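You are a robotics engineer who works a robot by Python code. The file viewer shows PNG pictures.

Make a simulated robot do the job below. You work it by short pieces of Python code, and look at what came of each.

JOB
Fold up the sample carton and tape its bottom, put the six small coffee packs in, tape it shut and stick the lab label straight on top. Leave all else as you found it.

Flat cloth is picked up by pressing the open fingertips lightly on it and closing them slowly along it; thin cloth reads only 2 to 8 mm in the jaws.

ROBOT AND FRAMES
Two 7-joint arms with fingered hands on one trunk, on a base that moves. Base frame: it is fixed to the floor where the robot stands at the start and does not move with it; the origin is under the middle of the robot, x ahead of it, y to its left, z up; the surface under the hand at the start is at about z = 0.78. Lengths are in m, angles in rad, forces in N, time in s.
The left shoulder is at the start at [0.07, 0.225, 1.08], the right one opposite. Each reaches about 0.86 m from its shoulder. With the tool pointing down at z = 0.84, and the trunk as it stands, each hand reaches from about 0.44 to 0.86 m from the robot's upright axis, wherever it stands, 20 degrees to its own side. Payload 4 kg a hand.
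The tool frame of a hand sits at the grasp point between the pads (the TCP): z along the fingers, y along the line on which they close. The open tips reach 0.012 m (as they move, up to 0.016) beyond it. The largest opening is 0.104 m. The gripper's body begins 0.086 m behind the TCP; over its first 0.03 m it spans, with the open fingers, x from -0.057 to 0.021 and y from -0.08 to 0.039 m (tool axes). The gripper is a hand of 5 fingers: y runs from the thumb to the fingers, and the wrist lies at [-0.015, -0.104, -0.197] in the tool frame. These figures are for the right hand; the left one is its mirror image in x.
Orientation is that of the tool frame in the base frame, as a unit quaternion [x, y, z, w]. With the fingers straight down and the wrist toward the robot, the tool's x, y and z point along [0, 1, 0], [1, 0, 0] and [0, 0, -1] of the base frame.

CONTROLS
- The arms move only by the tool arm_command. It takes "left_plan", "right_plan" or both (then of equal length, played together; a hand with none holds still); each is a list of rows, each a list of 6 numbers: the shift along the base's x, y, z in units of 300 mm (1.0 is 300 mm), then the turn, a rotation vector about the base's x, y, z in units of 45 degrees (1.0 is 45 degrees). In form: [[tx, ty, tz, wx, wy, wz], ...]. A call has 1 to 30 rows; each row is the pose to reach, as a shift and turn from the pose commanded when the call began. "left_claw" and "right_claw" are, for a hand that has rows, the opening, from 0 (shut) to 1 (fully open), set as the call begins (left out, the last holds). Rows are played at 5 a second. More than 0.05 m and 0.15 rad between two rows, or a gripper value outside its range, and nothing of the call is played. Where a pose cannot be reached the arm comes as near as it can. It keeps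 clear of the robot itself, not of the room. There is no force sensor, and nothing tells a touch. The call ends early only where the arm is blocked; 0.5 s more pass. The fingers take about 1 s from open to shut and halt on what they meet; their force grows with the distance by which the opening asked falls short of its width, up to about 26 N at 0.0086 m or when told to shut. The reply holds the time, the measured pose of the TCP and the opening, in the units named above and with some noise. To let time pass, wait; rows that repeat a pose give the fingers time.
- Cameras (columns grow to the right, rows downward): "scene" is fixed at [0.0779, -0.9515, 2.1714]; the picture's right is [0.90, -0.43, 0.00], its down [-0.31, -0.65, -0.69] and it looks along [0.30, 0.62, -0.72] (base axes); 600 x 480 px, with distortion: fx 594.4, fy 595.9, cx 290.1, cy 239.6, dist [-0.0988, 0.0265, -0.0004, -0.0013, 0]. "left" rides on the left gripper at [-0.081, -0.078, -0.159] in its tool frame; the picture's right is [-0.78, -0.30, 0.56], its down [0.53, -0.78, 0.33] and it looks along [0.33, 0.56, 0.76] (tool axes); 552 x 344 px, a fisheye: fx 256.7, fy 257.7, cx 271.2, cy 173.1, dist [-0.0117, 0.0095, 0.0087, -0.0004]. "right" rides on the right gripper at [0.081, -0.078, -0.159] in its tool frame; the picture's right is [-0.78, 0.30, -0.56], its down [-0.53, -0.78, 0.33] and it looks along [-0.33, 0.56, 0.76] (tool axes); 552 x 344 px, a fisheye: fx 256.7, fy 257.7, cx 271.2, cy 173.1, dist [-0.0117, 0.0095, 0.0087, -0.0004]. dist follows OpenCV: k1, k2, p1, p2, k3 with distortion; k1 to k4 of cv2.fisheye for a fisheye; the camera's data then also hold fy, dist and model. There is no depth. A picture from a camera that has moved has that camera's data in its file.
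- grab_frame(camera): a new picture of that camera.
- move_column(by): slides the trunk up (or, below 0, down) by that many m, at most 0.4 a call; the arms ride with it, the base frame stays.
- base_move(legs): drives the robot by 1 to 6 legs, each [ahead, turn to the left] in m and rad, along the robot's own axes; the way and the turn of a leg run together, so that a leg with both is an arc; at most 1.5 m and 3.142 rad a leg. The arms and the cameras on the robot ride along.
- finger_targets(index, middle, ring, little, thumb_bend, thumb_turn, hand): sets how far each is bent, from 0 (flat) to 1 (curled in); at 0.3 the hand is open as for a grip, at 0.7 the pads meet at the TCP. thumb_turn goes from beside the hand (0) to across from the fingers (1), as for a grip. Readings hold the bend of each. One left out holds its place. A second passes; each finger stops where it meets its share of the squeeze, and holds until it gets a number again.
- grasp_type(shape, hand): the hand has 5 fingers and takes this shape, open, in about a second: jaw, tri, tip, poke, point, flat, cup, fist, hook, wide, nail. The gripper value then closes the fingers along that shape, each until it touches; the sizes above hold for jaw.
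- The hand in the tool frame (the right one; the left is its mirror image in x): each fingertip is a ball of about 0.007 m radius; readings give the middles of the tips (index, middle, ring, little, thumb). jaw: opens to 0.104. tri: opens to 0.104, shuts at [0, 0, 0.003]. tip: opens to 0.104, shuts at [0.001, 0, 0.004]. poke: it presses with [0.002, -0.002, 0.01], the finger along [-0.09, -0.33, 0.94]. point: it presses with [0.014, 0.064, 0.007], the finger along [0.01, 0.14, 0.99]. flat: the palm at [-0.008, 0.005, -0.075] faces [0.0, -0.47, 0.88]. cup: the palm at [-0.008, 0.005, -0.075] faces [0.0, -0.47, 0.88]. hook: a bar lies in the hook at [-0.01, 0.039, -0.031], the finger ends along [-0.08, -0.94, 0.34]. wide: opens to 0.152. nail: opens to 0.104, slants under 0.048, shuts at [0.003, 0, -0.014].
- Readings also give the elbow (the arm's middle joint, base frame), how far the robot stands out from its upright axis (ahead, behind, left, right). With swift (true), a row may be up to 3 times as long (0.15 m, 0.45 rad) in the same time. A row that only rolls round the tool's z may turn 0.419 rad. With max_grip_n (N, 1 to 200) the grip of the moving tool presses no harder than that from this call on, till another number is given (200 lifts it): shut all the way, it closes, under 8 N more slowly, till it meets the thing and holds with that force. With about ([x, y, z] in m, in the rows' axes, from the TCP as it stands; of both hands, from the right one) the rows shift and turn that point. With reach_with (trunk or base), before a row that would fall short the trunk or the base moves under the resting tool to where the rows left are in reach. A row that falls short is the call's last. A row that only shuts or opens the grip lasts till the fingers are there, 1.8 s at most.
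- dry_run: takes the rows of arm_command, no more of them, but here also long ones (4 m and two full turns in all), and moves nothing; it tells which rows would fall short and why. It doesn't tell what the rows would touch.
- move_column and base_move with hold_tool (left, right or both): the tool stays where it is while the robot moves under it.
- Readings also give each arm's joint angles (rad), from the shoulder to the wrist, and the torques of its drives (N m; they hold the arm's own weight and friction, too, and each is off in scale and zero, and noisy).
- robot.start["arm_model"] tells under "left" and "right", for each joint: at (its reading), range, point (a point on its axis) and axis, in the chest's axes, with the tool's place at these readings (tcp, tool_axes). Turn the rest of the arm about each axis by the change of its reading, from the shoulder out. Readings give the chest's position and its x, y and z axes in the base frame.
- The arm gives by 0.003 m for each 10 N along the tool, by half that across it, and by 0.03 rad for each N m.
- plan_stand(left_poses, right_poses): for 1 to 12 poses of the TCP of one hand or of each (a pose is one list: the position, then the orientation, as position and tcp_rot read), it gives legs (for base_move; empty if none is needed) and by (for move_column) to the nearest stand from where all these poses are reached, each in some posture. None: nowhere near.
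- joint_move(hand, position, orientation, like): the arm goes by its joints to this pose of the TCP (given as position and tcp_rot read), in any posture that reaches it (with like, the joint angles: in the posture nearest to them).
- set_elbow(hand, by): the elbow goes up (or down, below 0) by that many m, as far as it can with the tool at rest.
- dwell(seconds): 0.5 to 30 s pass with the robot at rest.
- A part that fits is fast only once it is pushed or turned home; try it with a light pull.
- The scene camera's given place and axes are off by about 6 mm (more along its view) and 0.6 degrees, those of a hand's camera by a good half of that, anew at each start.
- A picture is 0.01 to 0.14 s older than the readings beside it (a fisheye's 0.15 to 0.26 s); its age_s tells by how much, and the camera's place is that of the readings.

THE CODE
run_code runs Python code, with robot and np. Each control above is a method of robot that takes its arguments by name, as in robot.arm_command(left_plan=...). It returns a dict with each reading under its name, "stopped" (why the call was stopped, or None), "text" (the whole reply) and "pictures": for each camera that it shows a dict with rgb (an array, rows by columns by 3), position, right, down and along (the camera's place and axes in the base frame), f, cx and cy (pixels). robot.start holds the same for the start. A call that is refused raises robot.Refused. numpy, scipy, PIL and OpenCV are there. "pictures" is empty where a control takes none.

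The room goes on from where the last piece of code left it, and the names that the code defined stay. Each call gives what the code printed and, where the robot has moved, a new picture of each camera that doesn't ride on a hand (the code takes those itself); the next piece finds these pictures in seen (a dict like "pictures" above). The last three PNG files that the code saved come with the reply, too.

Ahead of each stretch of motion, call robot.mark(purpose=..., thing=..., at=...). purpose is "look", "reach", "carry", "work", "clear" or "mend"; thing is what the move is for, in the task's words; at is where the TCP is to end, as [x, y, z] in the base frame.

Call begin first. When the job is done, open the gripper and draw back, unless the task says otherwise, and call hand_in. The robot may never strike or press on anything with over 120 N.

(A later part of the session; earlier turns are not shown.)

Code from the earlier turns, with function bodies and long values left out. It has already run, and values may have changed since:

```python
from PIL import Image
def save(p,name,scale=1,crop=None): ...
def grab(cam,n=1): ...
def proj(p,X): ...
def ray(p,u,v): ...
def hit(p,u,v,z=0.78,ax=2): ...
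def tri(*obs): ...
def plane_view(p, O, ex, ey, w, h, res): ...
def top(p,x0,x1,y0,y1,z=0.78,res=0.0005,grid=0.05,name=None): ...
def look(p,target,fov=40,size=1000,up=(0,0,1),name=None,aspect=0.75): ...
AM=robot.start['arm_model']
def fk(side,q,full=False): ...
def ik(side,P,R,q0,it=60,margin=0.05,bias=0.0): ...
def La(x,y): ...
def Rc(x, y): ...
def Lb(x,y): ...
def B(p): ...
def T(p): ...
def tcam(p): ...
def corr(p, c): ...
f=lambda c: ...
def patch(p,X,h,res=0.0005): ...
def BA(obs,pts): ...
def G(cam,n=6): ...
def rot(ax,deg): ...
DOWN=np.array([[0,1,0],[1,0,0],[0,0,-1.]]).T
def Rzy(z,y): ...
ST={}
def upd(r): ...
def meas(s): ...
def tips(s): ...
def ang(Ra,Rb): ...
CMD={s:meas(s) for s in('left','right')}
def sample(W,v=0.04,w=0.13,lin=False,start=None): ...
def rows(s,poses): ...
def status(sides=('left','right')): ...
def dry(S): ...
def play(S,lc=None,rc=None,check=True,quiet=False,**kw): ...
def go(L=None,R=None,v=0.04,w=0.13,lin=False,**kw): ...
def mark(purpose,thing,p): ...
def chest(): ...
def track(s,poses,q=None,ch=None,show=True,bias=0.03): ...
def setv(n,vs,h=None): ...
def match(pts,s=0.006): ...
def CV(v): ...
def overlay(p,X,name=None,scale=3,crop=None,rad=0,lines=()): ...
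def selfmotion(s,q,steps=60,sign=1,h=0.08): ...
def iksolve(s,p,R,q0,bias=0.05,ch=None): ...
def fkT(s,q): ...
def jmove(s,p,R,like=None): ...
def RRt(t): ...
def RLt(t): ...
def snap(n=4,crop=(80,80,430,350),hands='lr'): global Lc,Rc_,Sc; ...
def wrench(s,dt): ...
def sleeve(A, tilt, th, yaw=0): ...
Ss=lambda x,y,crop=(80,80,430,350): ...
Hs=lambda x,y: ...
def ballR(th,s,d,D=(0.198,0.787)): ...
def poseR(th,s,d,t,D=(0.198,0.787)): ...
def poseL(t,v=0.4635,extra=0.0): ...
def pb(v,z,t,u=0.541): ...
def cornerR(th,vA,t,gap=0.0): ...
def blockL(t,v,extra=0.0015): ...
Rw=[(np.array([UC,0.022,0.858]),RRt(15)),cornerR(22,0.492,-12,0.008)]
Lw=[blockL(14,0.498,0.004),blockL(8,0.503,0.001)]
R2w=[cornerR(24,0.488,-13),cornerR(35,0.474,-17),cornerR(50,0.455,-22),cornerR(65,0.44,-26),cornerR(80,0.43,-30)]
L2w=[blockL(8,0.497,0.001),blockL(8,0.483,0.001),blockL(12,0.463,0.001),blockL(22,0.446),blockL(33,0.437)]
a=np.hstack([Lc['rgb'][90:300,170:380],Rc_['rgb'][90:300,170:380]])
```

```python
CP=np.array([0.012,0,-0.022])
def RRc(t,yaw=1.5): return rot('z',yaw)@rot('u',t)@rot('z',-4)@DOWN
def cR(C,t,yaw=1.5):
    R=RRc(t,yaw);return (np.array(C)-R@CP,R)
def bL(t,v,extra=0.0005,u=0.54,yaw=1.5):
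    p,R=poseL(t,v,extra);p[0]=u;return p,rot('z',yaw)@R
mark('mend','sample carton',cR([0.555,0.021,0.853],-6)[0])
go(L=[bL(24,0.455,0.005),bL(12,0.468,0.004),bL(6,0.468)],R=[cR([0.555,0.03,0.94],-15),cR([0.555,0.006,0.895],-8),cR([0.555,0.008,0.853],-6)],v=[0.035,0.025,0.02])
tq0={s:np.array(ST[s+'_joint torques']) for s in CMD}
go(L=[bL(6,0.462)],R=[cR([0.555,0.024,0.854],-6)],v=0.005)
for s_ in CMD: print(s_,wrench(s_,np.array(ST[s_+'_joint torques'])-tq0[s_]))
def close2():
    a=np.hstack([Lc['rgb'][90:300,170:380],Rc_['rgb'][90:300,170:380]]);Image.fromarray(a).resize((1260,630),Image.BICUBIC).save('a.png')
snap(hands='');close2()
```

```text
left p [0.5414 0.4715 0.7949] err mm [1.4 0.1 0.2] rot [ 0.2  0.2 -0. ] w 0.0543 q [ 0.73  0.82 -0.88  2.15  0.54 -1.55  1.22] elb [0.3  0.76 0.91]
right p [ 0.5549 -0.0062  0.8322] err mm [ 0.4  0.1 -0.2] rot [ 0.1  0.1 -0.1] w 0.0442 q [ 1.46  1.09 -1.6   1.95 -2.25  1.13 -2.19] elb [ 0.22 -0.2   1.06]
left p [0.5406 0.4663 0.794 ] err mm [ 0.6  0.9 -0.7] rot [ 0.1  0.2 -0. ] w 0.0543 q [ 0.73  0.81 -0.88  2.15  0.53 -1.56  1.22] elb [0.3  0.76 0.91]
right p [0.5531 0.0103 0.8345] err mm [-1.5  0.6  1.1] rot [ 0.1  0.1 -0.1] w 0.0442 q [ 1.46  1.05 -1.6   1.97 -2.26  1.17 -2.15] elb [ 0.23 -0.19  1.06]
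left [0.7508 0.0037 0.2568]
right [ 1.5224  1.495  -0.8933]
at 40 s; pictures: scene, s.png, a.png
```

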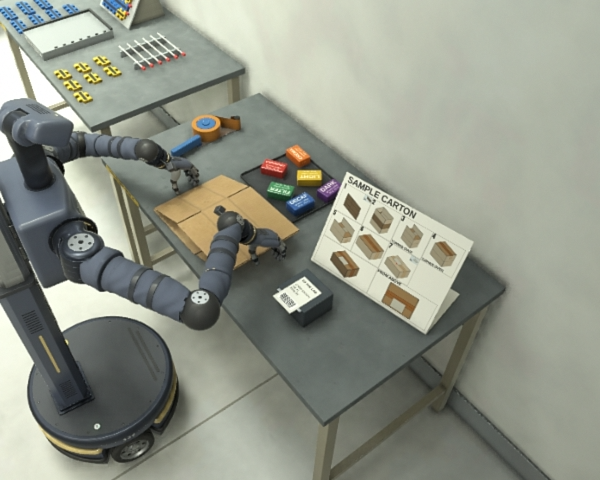

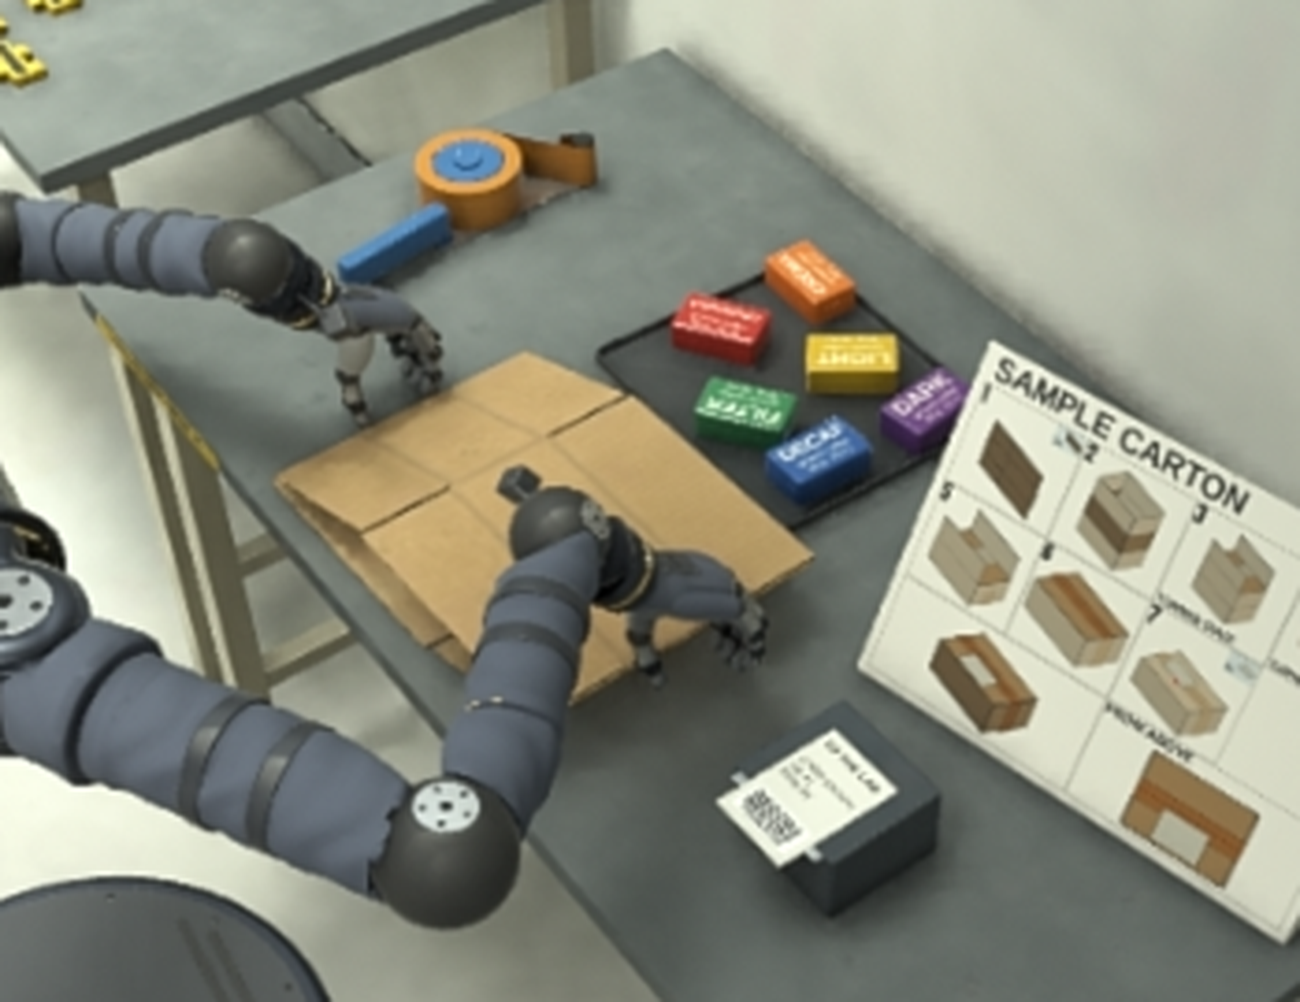

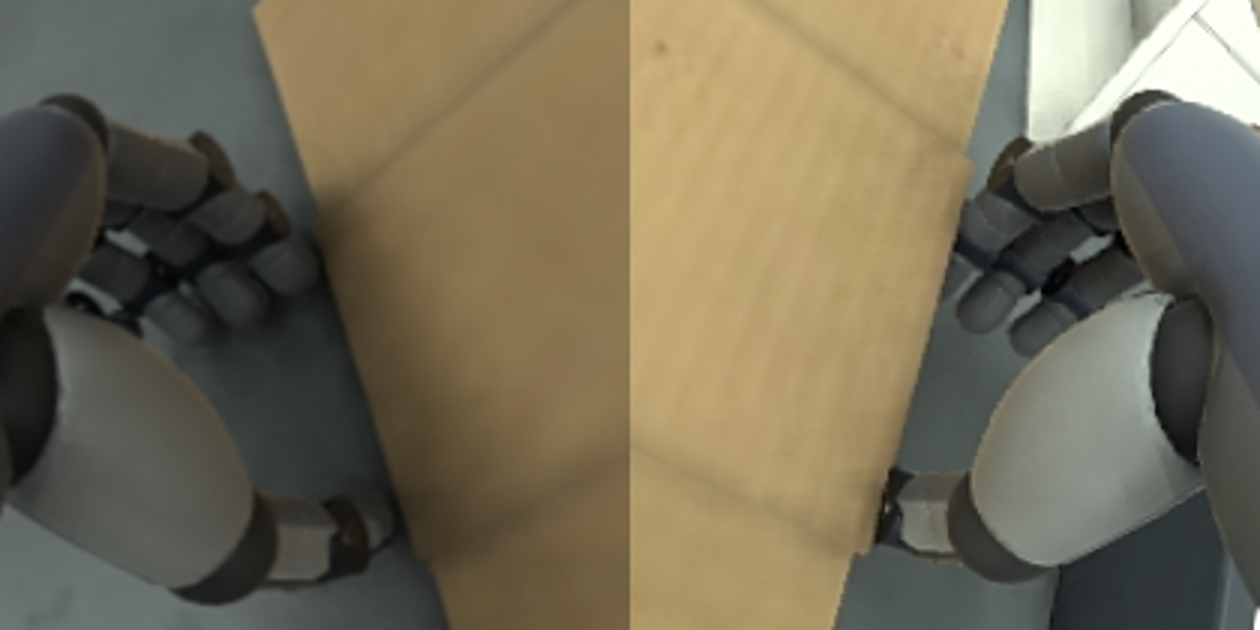

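```python
def Cp(th,dv=0.0,u=0.555):
    a=np.radians(th);a0=np.radians(22)
    return np.array([u,0.024+dv+0.179*(np.cos(a0)-np.cos(a)),0.854+0.179*(np.sin(a)-np.sin(a0))])
Rw=[cR(Cp(23,0.003),-6),cR(Cp(28,0.003),-9),cR(Cp(35,0.002),-12),cR(Cp(42,0.001),-16)]
Lw=[bL(6,0.459,-0.0012),bL(6,0.458,-0.0012),bL(6,0.457,-0.0012),bL(7,0.456,-0.001)]
mark('work','sample carton',Rw[-1][0])
go(L=Lw,R=Rw,v=[0.003,0.008,0.012,0.012])
for s_ in CMD: print(s_,wrench(s_,np.array(ST[s_+'_joint torques'])-tq0[s_]))
snap(hands='');close2()
```

```text
left p [0.5414 0.4616 0.7938] err mm [1.4 2.2 0.4] rot [ 0.2 -0.1  0.1] w 0.0533 q [ 0.73  0.8  -0.89  2.15  0.53 -1.55  1.24] elb [0.3  0.76 0.91]
right p [0.5533 0.0407 0.8893] err mm [-1.3  0.3  0.4] rot [ 0.3  0.2 -0.4] w 0.0439 q [ 1.62  0.91 -1.63  2.01 -2.25  1.44 -2.11] elb [ 0.27 -0.17  1.09]
left [ 0.6096 -5.442  -0.8067]
right [ 4.7758  5.8713 -3.5751]
at 42 s; pictures: scene, s.png, a.png
```

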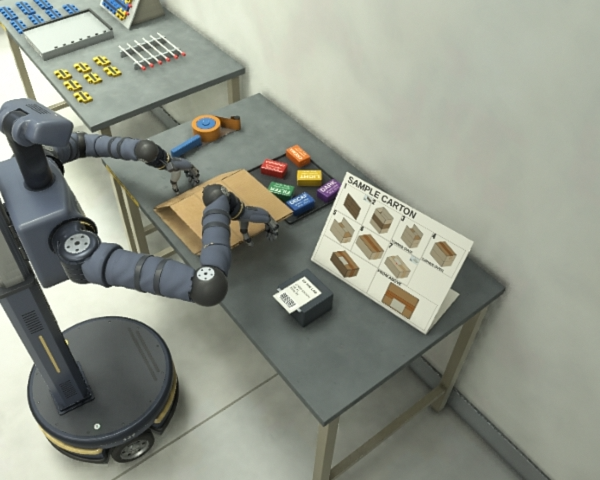

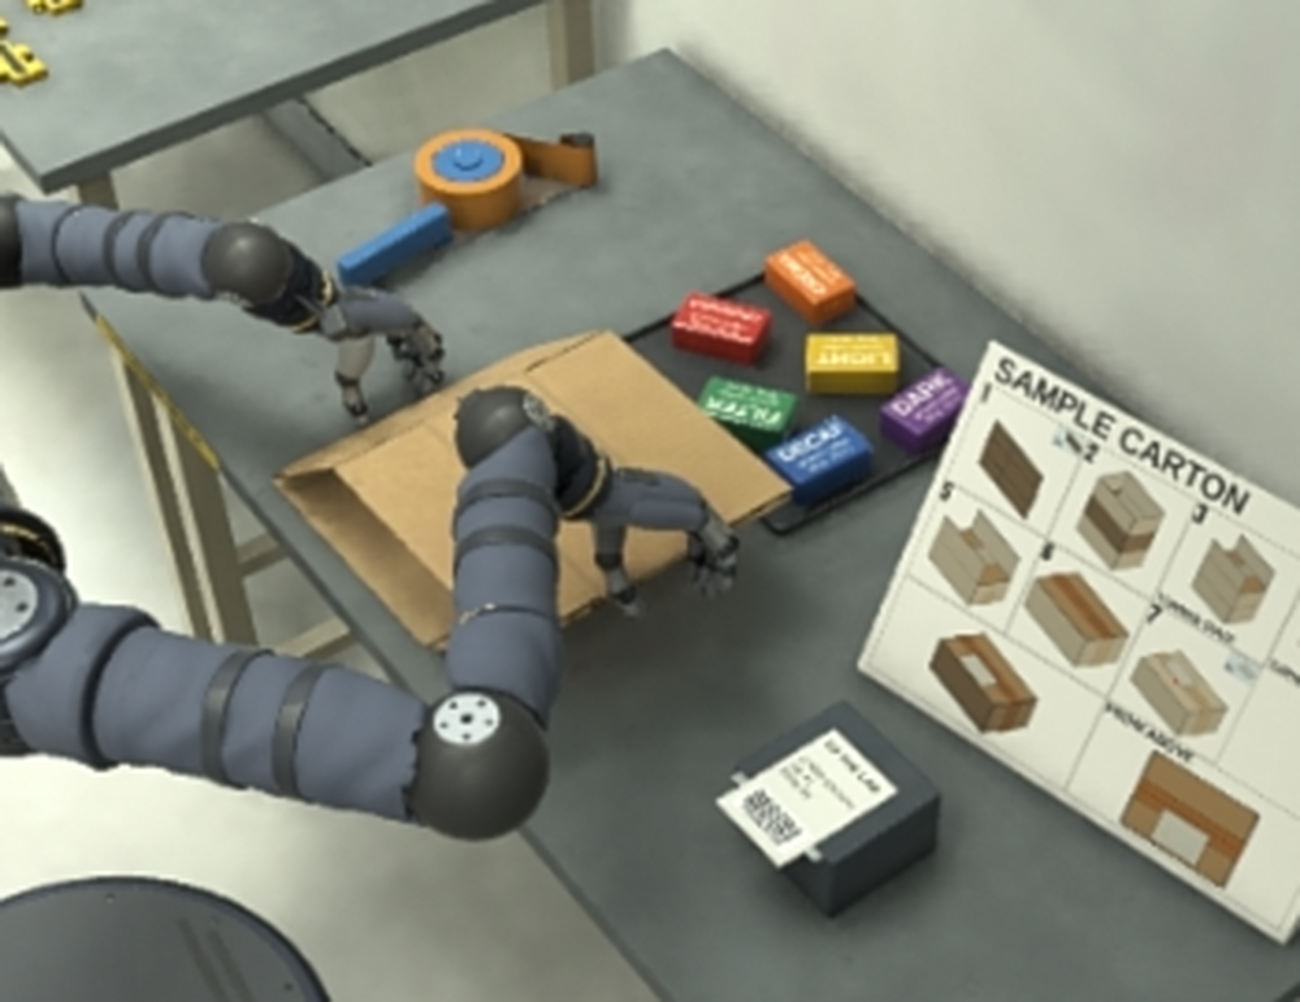

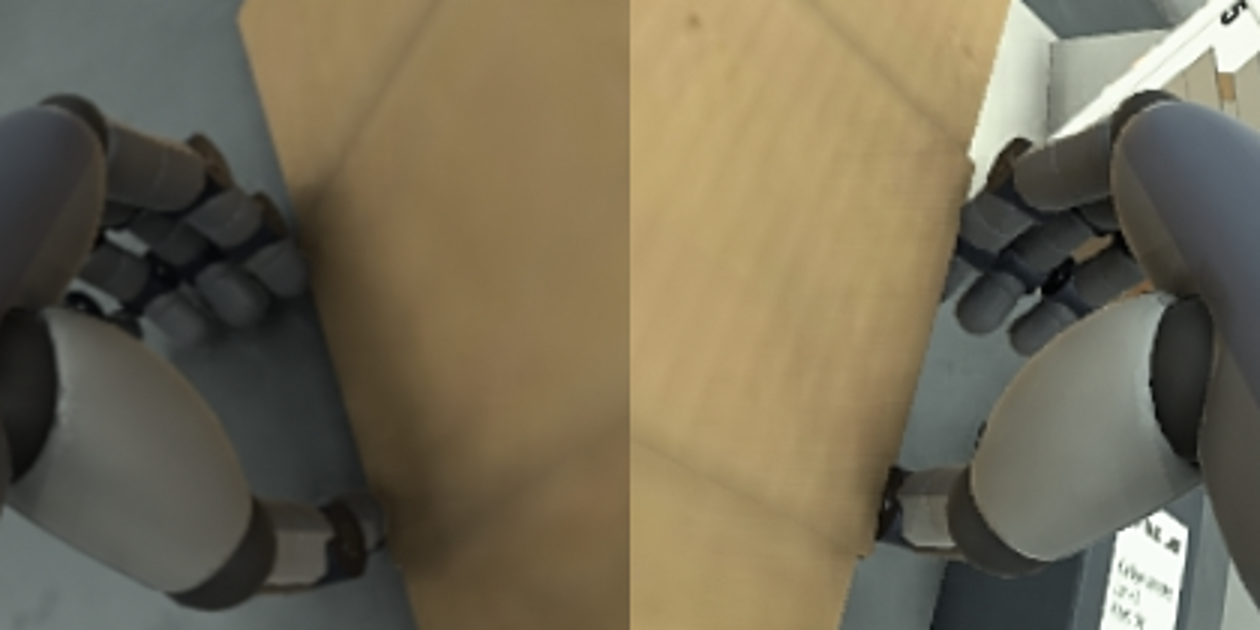

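```python
Rw=[cR(Cp(55,-0.005,0.554),-21,1),cR(Cp(68,-0.013,0.552),-26,0.7),cR(Cp(80,-0.019,0.550),-30,0.3),cR(Cp(90,-0.024,0.548),-32,0)]
Lw=[bL(13,0.450,0.0005,0.541,1),bL(22,0.441,0.001,0.542,0.7),bL(31,0.437,0.001,0.543,0.3),bL(39,0.435,0.001,0.544,0)]
mark('work','sample carton',Rw[-1][0])
go(L=Lw,R=Rw,v=0.015)
snap(hands='');close2()
```

```text
left p [0.5442 0.4421 0.8092] err mm [0.2 2.2 1.2] rot [0.1 0.3 0.2] w 0.0543 q [ 0.45  0.97 -0.65  2.11  0.83 -0.89  1.25] elb [0.24 0.8  0.91]
right p [0.5456 0.1454 0.9537] err mm [-1.5  1.3  0.1] rot [ 0.2 -0.1 -0.4] w 0.044 q [ 1.88  0.44 -1.77  1.92 -2.11  1.78 -1.93] elb [ 0.35 -0.05  1.17]
at 45 s; pictures: scene, s.png, a.png
```

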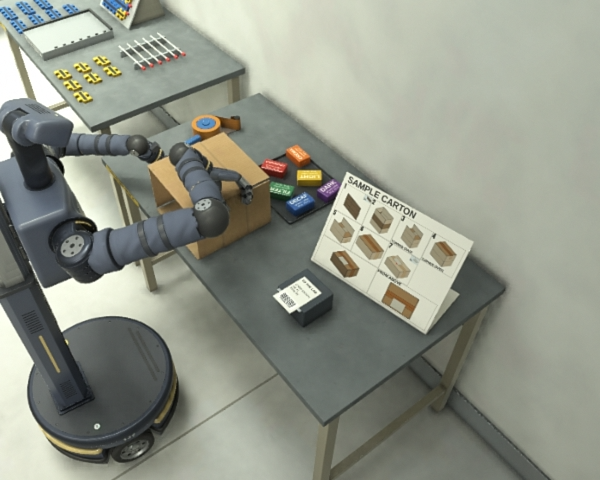

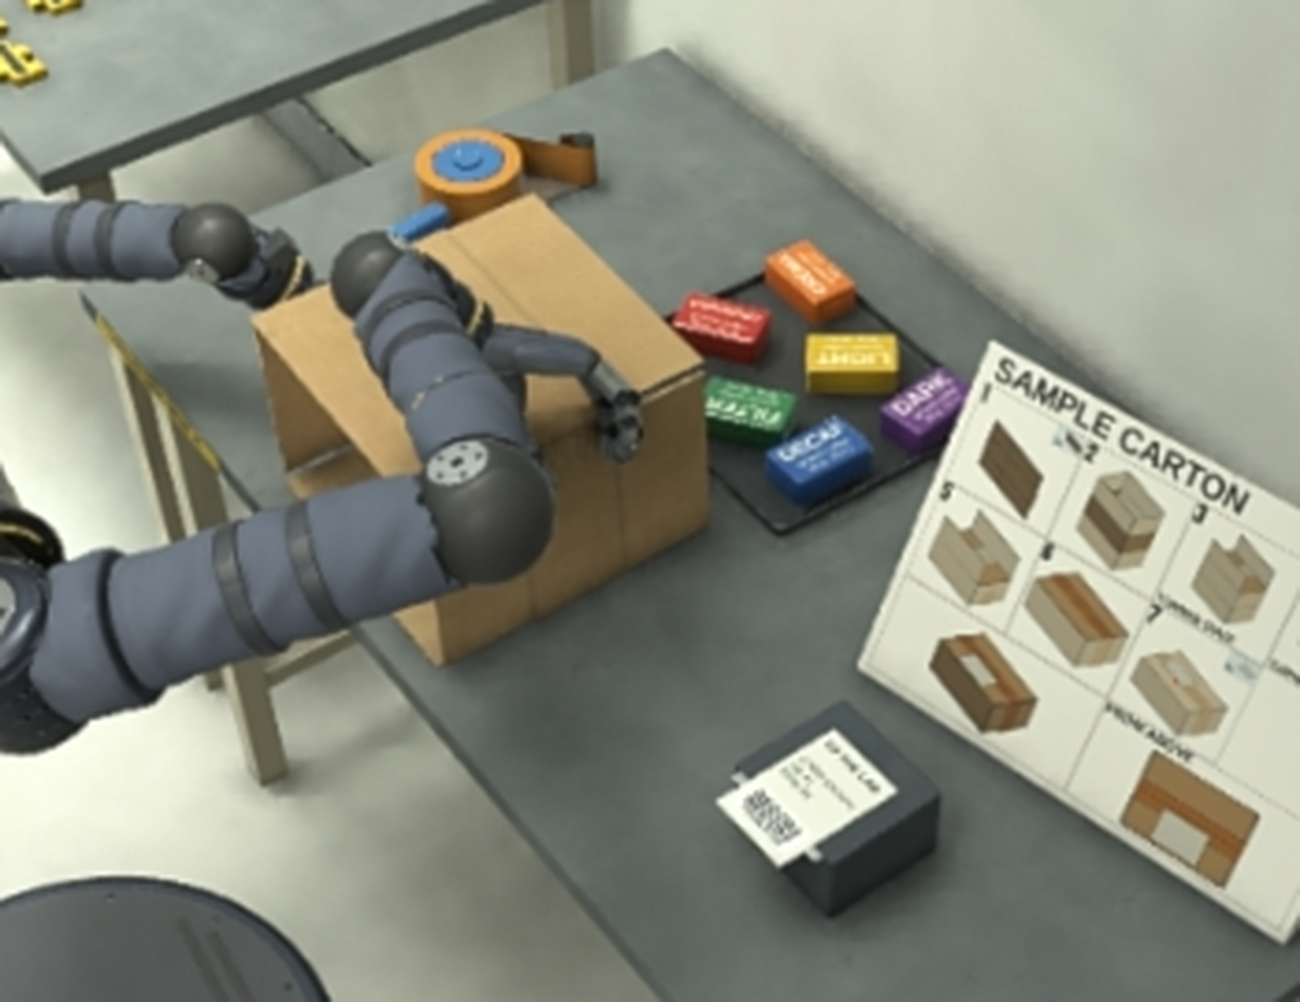

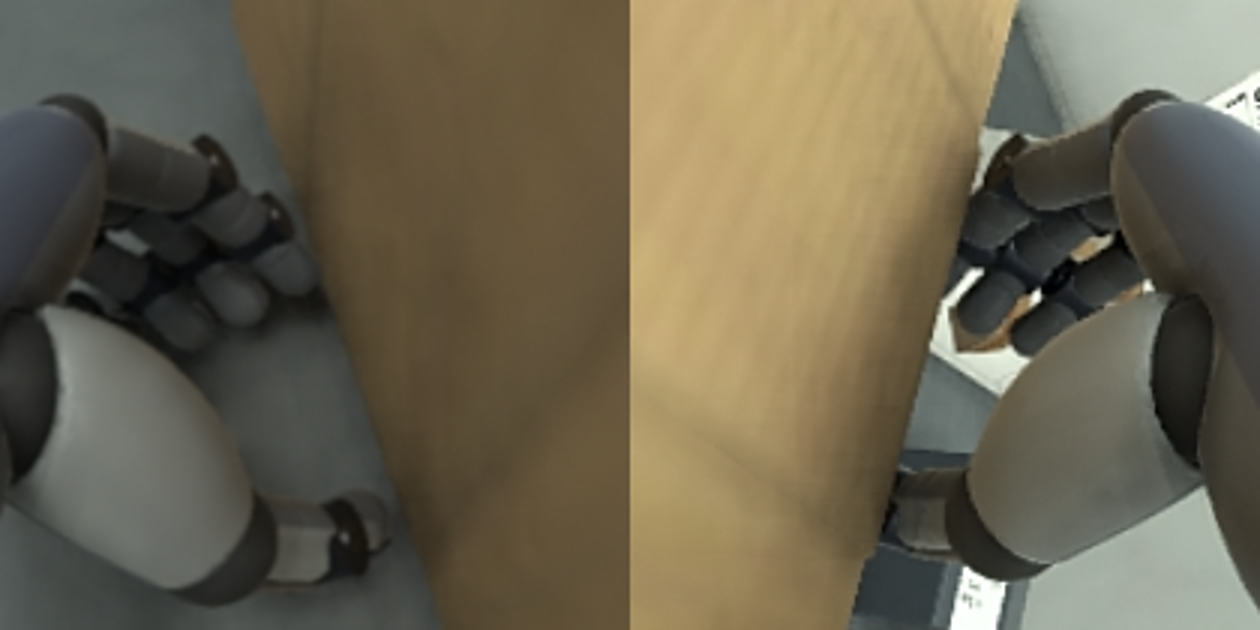

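```python
Rw=[cR(Cp(102,-0.024,0.547),-34,0),cR(Cp(113,-0.024,0.546),-35,0),cR(Cp(125,-0.024,0.546),-35,0)]
Lw=[bL(48,0.441,0.001,0.544,-1),bL(56,0.4495,0.001,0.544,-1),bL(62,0.461,0.001,0.544,-1)]
mark('work','sample carton',Rw[-1][0])
go(L=Lw,R=Rw,v=0.015)
snap(hands='');close2()
```

```text
left p [0.5458 0.4667 0.8218] err mm [ 1.8  0.7 -0.2] rot [0.  0.2 0.2] w 0.0543 q [ 0.3   1.14 -0.62  1.96  1.56 -0.35  0.75] elb [0.19 0.83 0.94]
right p [0.545  0.2483 0.9215] err mm [-0.1  2.1 -0.9] rot [-0.1  0.2 -0.2] w 0.0437 q [ 1.9   0.08 -1.88  1.71 -2.    1.77 -1.79] elb [0.39 0.07 1.18]
at 47 s; pictures: scene, s.png, a.png
```

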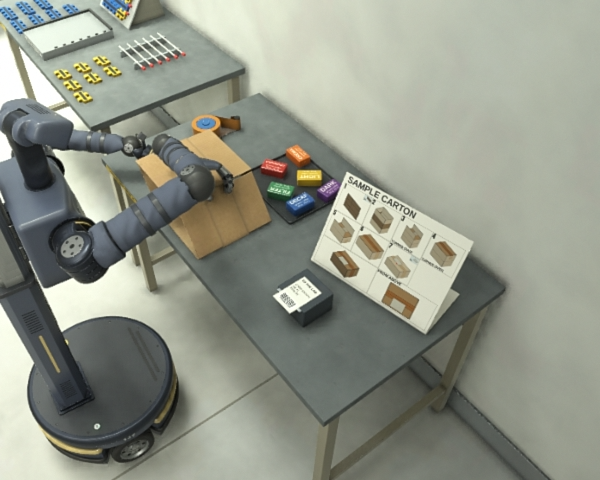

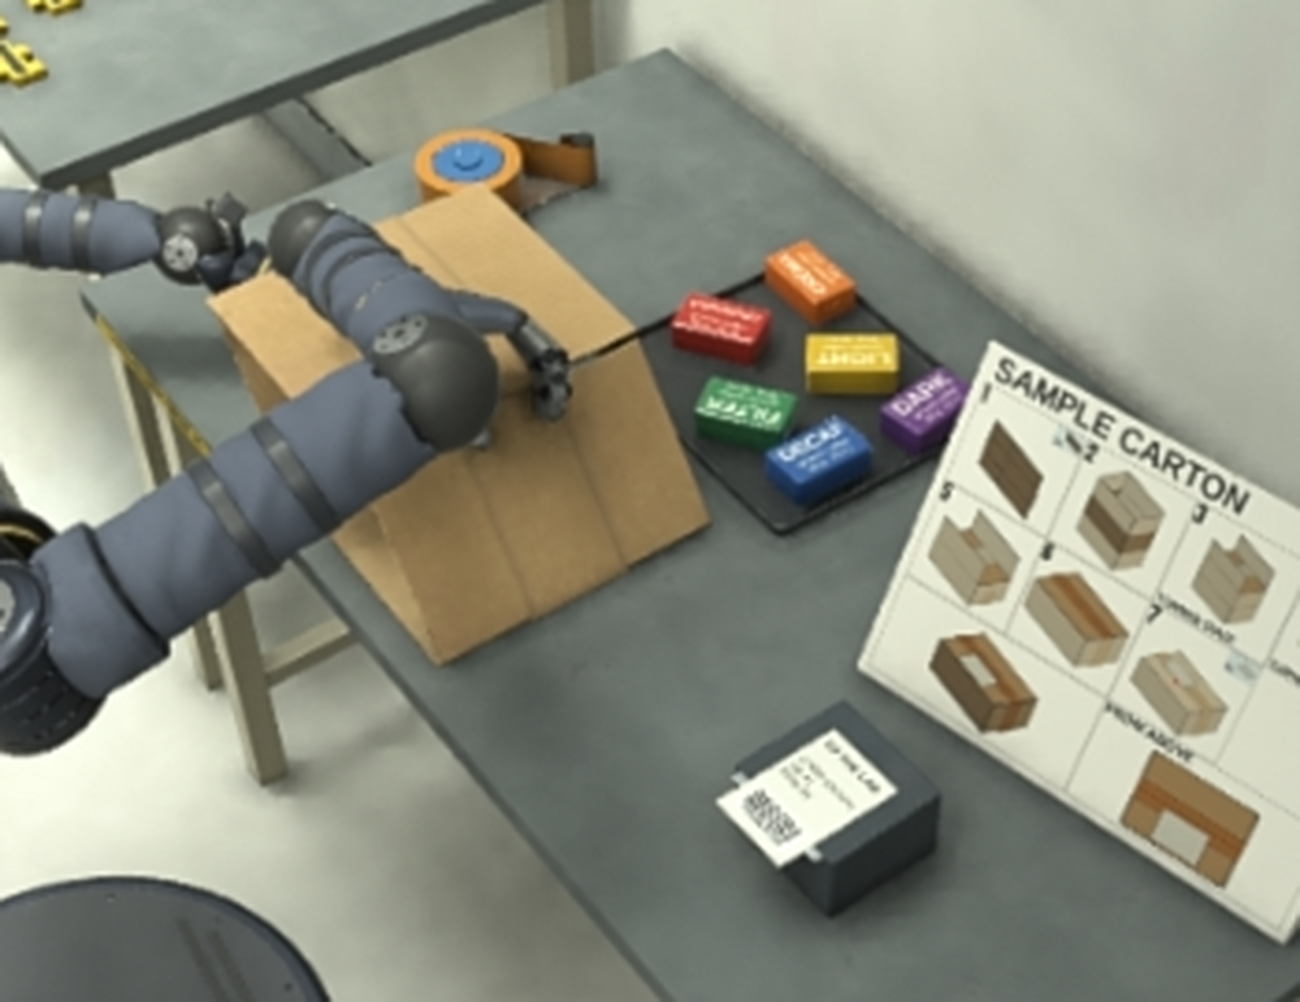

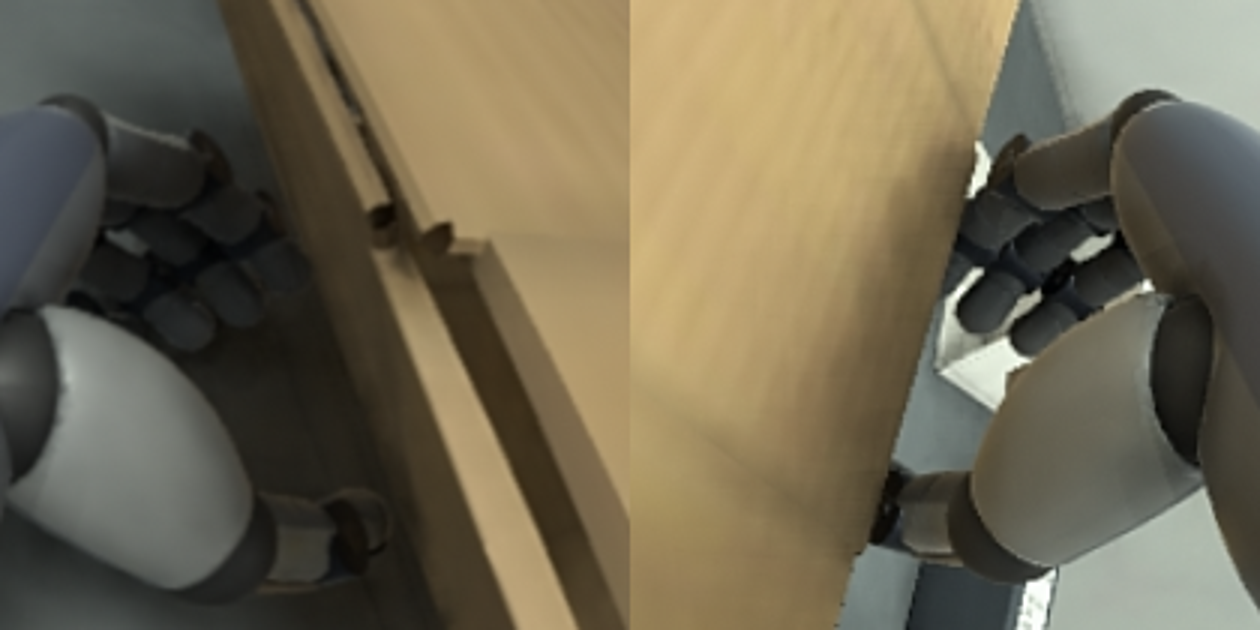

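```python
Rw=[cR(Cp(113,-0.024,0.546),-33,0),cR(Cp(102,-0.024,0.546),-30,0),cR(Cp(90,-0.024,0.546)+[0,0,0.001],-26,0),cR(Cp(80,-0.024,0.546)+[0,-0.001,0.002],-20,0)]
mark('work','sample carton',Rw[-1][0])
go(R=Rw,v=0.018)
snap()
```

```text
right p [0.5435 0.1143 0.9488] err mm [-1.7 -0.8  0.2] rot [-0.1  0.3 -0.5] w 0.0446 q [ 1.96  0.63 -1.84  1.99 -2.04  1.54 -1.9 ] elb [ 0.31 -0.1   1.18]
at 49 s; pictures: scene, l.png, r.png, s.png
```

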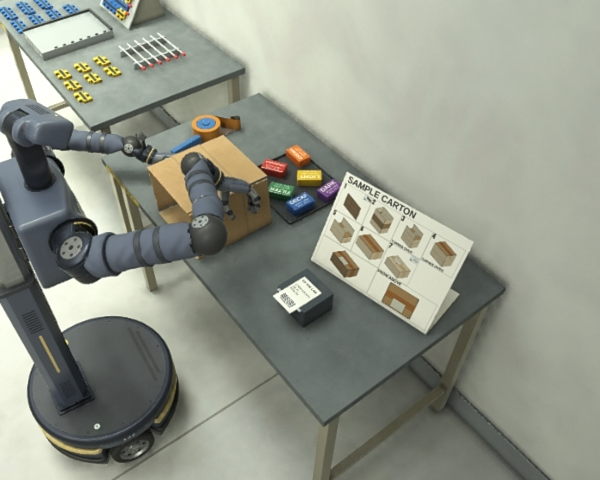

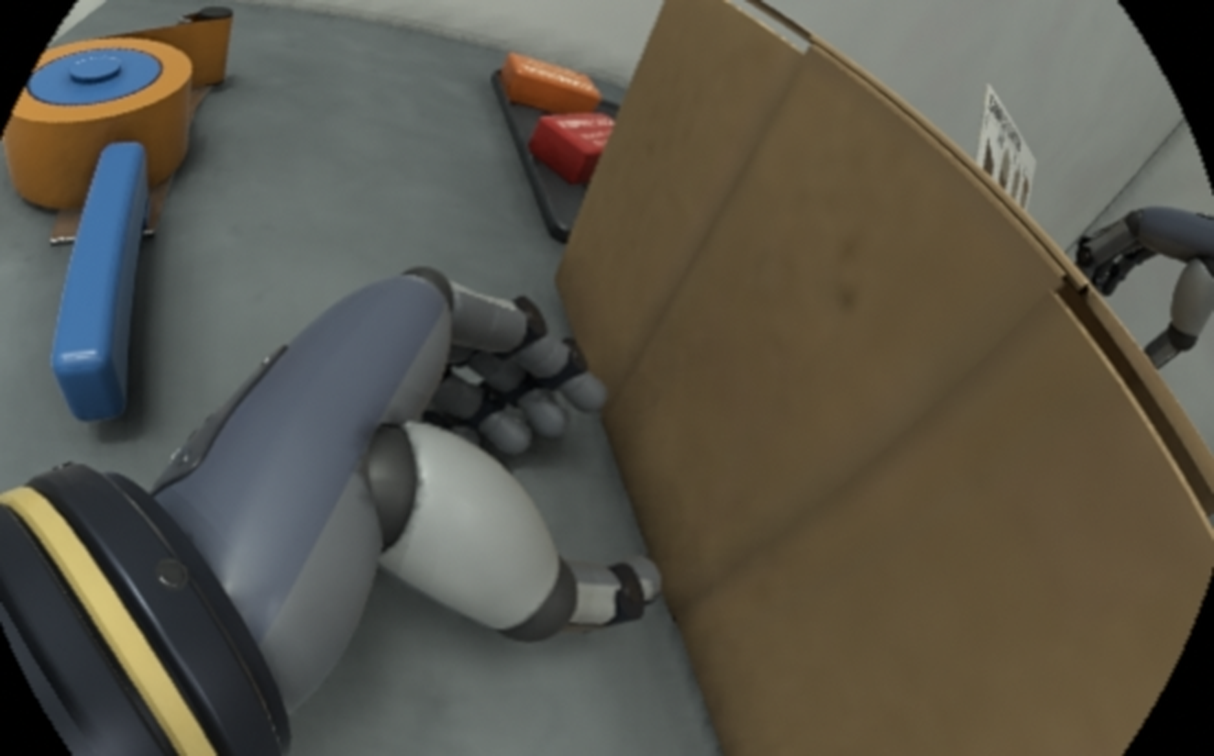

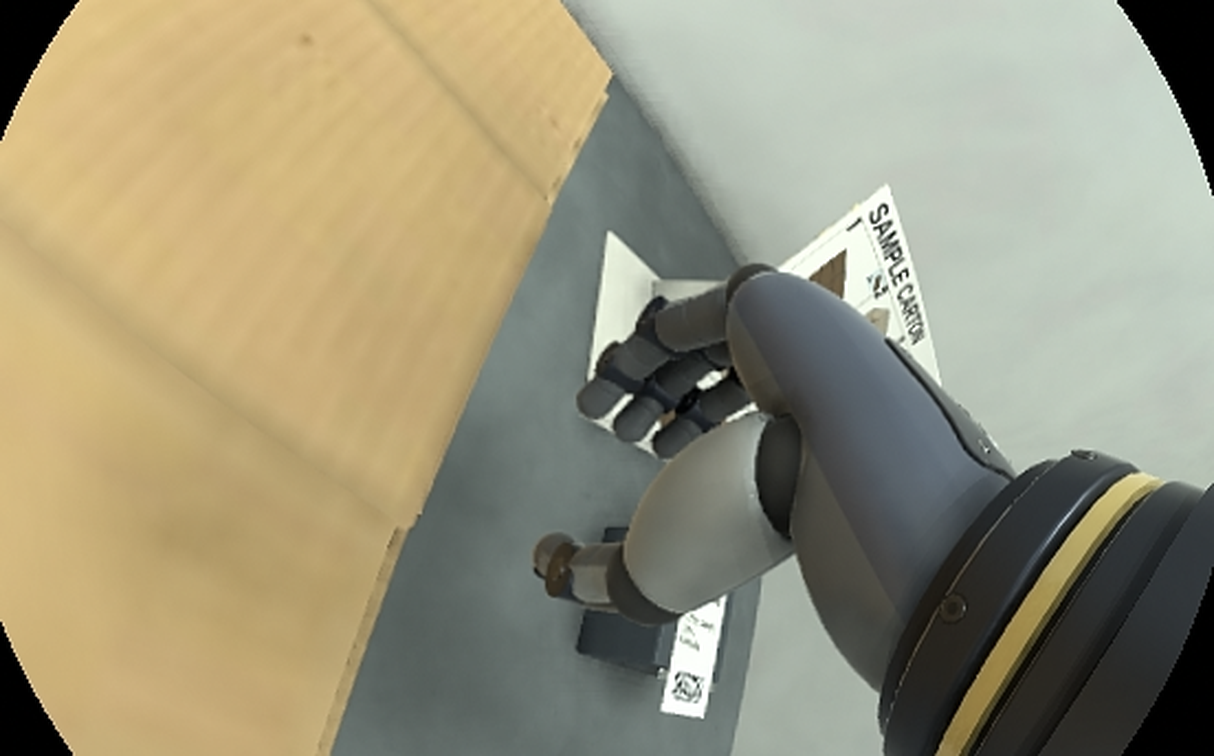

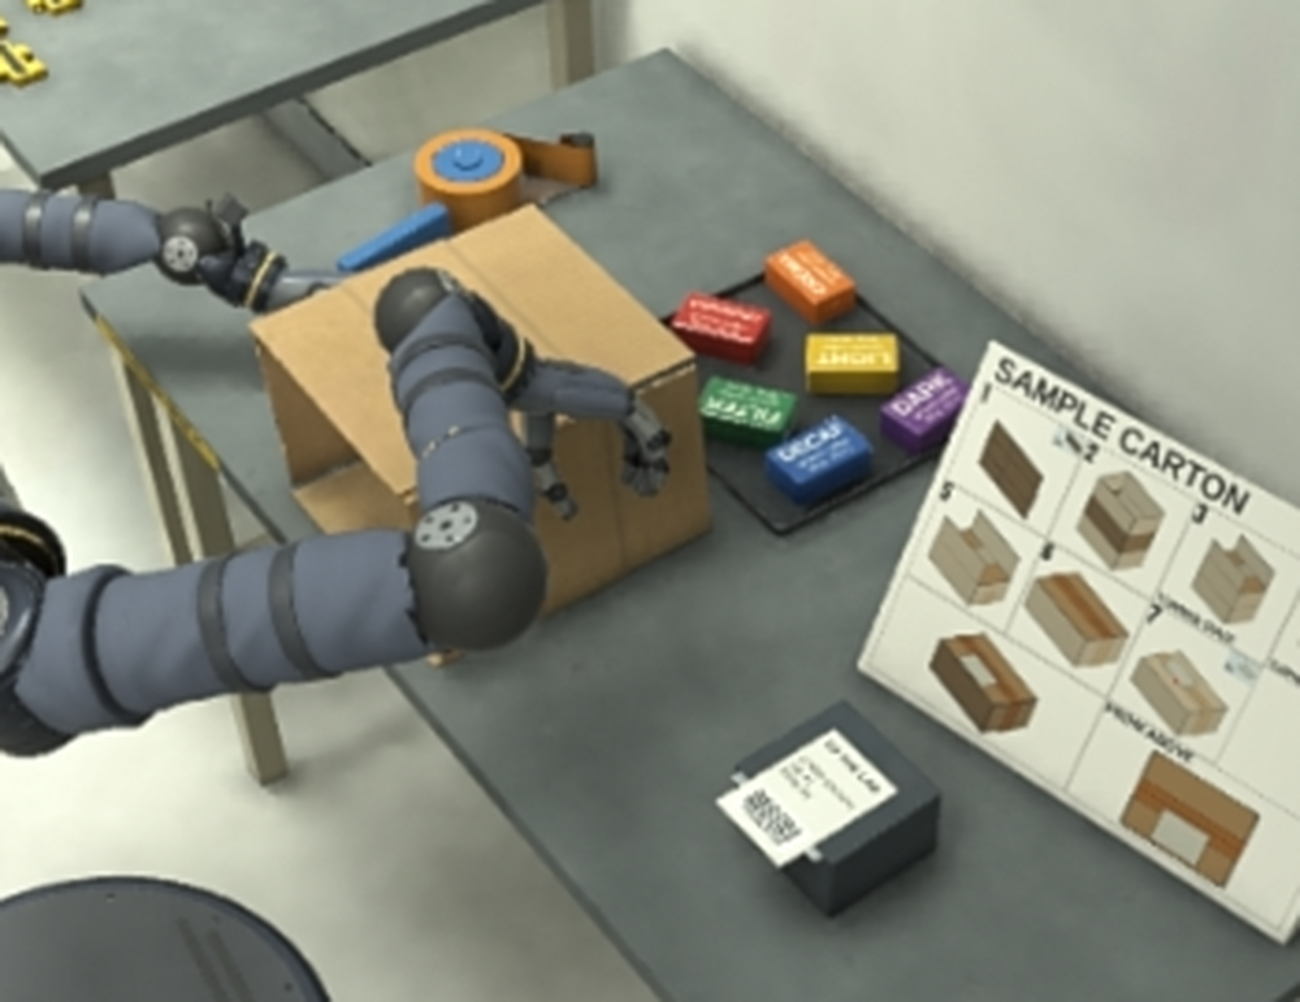

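```python
print('C far end L1',tri((Sc,*Ss(695,358)),(Rc_,*Hs(613,73))))
print('B far end',tri((Sc,*Ss(532,203)),(Lc,*Hs(672,-12))))
print('D far end',hit(Sc,*Ss(714,528),0.784),'D body far',hit(Sc,*Ss(626,572),0.784),'D near end',hit(Sc,*Ss(437,668),0.784))
print('A far end',hit(Lc,*Hs(556,277),0.786),'A far',hit(Lc,*Hs(609,417),0.786),'A near',hit(Lc,*Hs(672,617),0.786),'A near end',hit(Sc,*Ss(291,493),0.785))
for z in (0.962,0.966,0.97):
    print(z,'B far',hit(Lc,*Hs(808,50),z),'B near',hit(Lc,*Hs(1062,279),z),'C far',hit(Rc_,*Hs(552,203),z),'C near',hit(Rc_,*Hs(418,517),z))
    print('   scene B far end',hit(Sc,*Ss(532,203),z),'B near end',hit(Sc,*Ss(250,322),z),'C far end',hit(Sc,*Ss(695,358),z))
```

```text
C far end L1 (array([0.687 , 0.1902, 0.9679]), [0.0009, 0.0009])
B far end (array([0.6933, 0.451 , 0.9575]), [0.0056, 0.0056])
D far end [0.6887 0.1676 0.784 ] D body far [0.5956 0.1693 0.784 ] D near end [0.4062 0.1715 0.784 ]
A far end [0.6906 0.4284 0.786 ] A far [0.5953 0.4279 0.786 ] A near [0.4986 0.4334 0.786 ] A near end [0.4078 0.4272 0.785 ]
0.962 B far [0.6177 0.4328 0.962 ] B near [0.5209 0.3806 0.962 ] C far [0.6059 0.1844 0.962 ] C near [0.4977 0.184  0.962 ]
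   scene B far end [0.6951 0.4538 0.962 ] B near end [0.4125 0.4559 0.962 ] C far end [0.69   0.1947 0.962 ]
0.966 B far [0.5175 0.5246 0.966 ] B near [0.4856 0.5073 0.966 ] C far [0.6008 0.1869 0.966 ] C near [0.4967 0.1866 0.966 ]
   scene B far end [0.6924 0.4492 0.966 ] B near end [0.4108 0.4513 0.966 ] C far end [0.6873 0.1909 0.966 ]
0.97 B far [0.4173 0.6163 0.97  ] B near [0.4503 0.6341 0.97  ] C far [0.5957 0.1895 0.97  ] C near [0.4956 0.1892 0.97  ]
   scene B far end [0.6898 0.4445 0.97  ] B near end [0.409  0.4466 0.97  ] C far end [0.6847 0.1871 0.97  ]
at 49 s; pictures: none, as the robot has not moved
```

```python
ZT=0.782
def dn(psi):
    a=np.radians(psi);d=np.array([np.cos(a),np.sin(a),0]);return d,np.cross([0,0,1],d)
EZ=np.array([0,0,1.])
def gunR(d,beta):
    # columns f,l,n ; beta = lean of the handle from vertical towards travel d
    b=np.radians(beta);f=-(np.cos(b)*EZ+np.sin(b)*d);n=np.cross(EZ,d);return np.array([f,np.cross(n,f),n]).T
def gunTCP(roller,Rg,sgn=1,gp=(-0.215,0.025,0.0)):
    return np.array(roller)+Rg@np.array(gp),Rzy(-Rg[:,2],sgn*Rg[:,1])
def tapepath(c,psi,ztop,sgn):
    d,n=dn(psi);c=np.array([c[0],c[1],0]);out=[]
    for s_,dz,b in [(-0.145,-0.04,-5),(-0.143,0,0),(-0.125,0.012,10),(0,0.012,30),(0.13,0.012,45),(0.143,0,55),(0.143,-0.04,60),(0.143,-0.04,30)]:
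        out.append(gunTCP(c+s_*d+(ztop+dz)*EZ,gunR(d,b),sgn))
    return out
def dense(W,v=0.04,w=0.15):
    return [W[0]]+sample({'x':W[1:]},v,w,True,{'x':W[0]})['x']
rng=np.random.default_rng(0)
def best_track(s,W,ch,tries=10):
    lo,hi=np.array(AM[s]['range']).T;D=dense(W,0.06,0.25);best=None
    for k in range(tries):
        q0=np.r_[rng.uniform(0.2,1.8),rng.uniform(0.3,1.1),rng.uniform(-1.5,0),1.8,rng.uniform(-2.5,2.5),rng.uniform(-1.5,1.5),rng.uniform(-2.5,2.5)]
        c,C=ch;q,e,a,el=ik(s,C.T@(D[0][0]-c),C.T@D[0][1],q0,it=40,bias=0.05)
        if e>0.003 or a>0.02 or q[1]>1.45: continue
        res=track(s,D,q,ch,False);Q=np.array([x[0] for x in res]);err=max(x[1]+0.1*x[2] for x in res)
        mg=np.minimum(Q-lo,hi-Q).min();sc=err*100-mg
        if best is None or sc<best[0]: best=(sc,err,mg,Q,res)
    return best
def CH(u,v=0.328,z=1.08,h=0): return np.array([u,v,z]),rot('z',h)
import time;t0=time.time()
for u0 in (0.03,0.10):
  for psi in (45,55):
    for sgn in (1,-1):
        b=best_track('left',tapepath((0.555,0.28),psi,0.975,sgn),CH(u0),6)
        print(u0,psi,sgn,None if b is None else (round(b[1],3),round(b[2],2),b[3][0].round(1),b[3][-5].round(1),b[4][0][3].round(2),b[4][-5][3].round(2)))
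print(time.time()-t0)
```

```text
0.03 45 1 (np.float64(0.0), np.float64(0.34), array([ 1.7,  0.4, -1.3,  2.2,  0.7, -0.4, -0.6]), array([ 1.4,  0.6, -1.5,  0.8,  0.6,  1.1,  0.5]), array([0.41, 0.66, 1.12]), array([0.38, 0.73, 1.04]))
0.03 45 -1 None
0.03 55 1 (np.float64(0.0), np.float64(0.39), array([ 2.2,  0.3, -1.8,  2.1,  0. , -0.5,  0.5]), array([ 1. ,  0.8, -0.8,  1.3,  0.1,  0.7,  0.6]), array([0.37, 0.62, 1.26]), array([0.31, 0.78, 0.96]))
0.03 55 -1 None
0.1 45 1 (np.float64(0.0), np.float64(0.16), array([ 1.7,  0.3, -1.3,  2.4,  0.6, -0.7, -0.4]), array([ 1.4,  0.9, -1.5,  1.3,  0.7,  1. ,  0.3]), array([0.49, 0.63, 1.11]), array([0.39, 0.79, 1.04]))
0.1 45 -1 None
0.1 55 1 (np.float64(0.0), np.float64(0.21), array([ 2.1,  0.2, -1.6,  2.3,  0.2, -0.8,  0.3]), array([ 0.9,  1. , -0.8,  1.6,  0.4,  0.6,  0.4]), array([0.45, 0.6 , 1.24]), array([0.33, 0.82, 0.97]))
0.1 55 -1 None
1.6628351211547852
at 49 s; pictures: none, as the robot has not moved
```

```python
HL=0.131
def endgrasp(c,psi,rho,side,sq=0.0,tilt=0):
    d,n=dn(psi);a=np.radians(rho);t=np.cos(a)*n+np.sin(a)*EZ;sg=1 if side=='left' else -1
    R=Rzy(-sg*d,-t)
    return np.array(c)+sg*d*(HL+0.011-sq)-R@np.array([-0.003*sg*-1*0,0,0]),R
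for u0,z0 in [(0.03,1.08),(0.10,1.08),(0.10,1.0),(0.14,1.08)]:
  for psi in (50,60):
    out=[]
    for s_ in ('left','right'):
        W=[endgrasp([0.548,0.308,0.876],90,0,s_),endgrasp([0.55,0.30,0.97],(90+psi)/2,45,s_),endgrasp([0.555,0.28,0.925],psi,90,s_)]
        b=best_track(s_,W,CH(u0,z=z0),8);out.append(None if b is None else (round(float(b[1]),3),round(float(b[2]),2)))
        W=[endgrasp([0.555,0.28,0.925],psi,-40,s_),endgrasp([0.555,0.28,0.97],psi,50,s_),endgrasp([0.555,0.28,0.835],psi,140,s_)]
        b=best_track(s_,W,CH(u0,z=z0),8);out.append(None if b is None else (round(float(b[1]),3),round(float(b[2]),2)))
    print(u0,z0,psi,out)
```

```text
0.03 1.08 50 [(0.026, 0.2), None, (0.009, 0.06), (0.083, 0.11)]
0.03 1.08 60 [(0.0, 0.19), (0.054, 0.06), (0.0, 0.21), (0.025, 0.05)]
0.1 1.08 50 [(0.0, 0.15), (0.043, 0.06), (0.062, 0.08), None]
0.1 1.08 60 [(0.0, 0.23), (0.091, 0.09), (0.024, 0.09), (0.076, 0.09)]
0.1 1.0 50 [(0.0, 0.1), (0.256, 0.05), (0.06, 0.06), None]
0.1 1.0 60 [(0.0, 0.28), (0.021, 0.07), (0.028, 0.1), None]
0.14 1.08 50 [(0.0, 0.21), (0.104, 0.07), (0.081, 0.06), None]
0.14 1.08 60 [(0.0, 0.3), (0.0, 0.05), (0.05, 0.1), (0.105, 0.09)]
at 49 s; pictures: none, as the robot has not moved
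```

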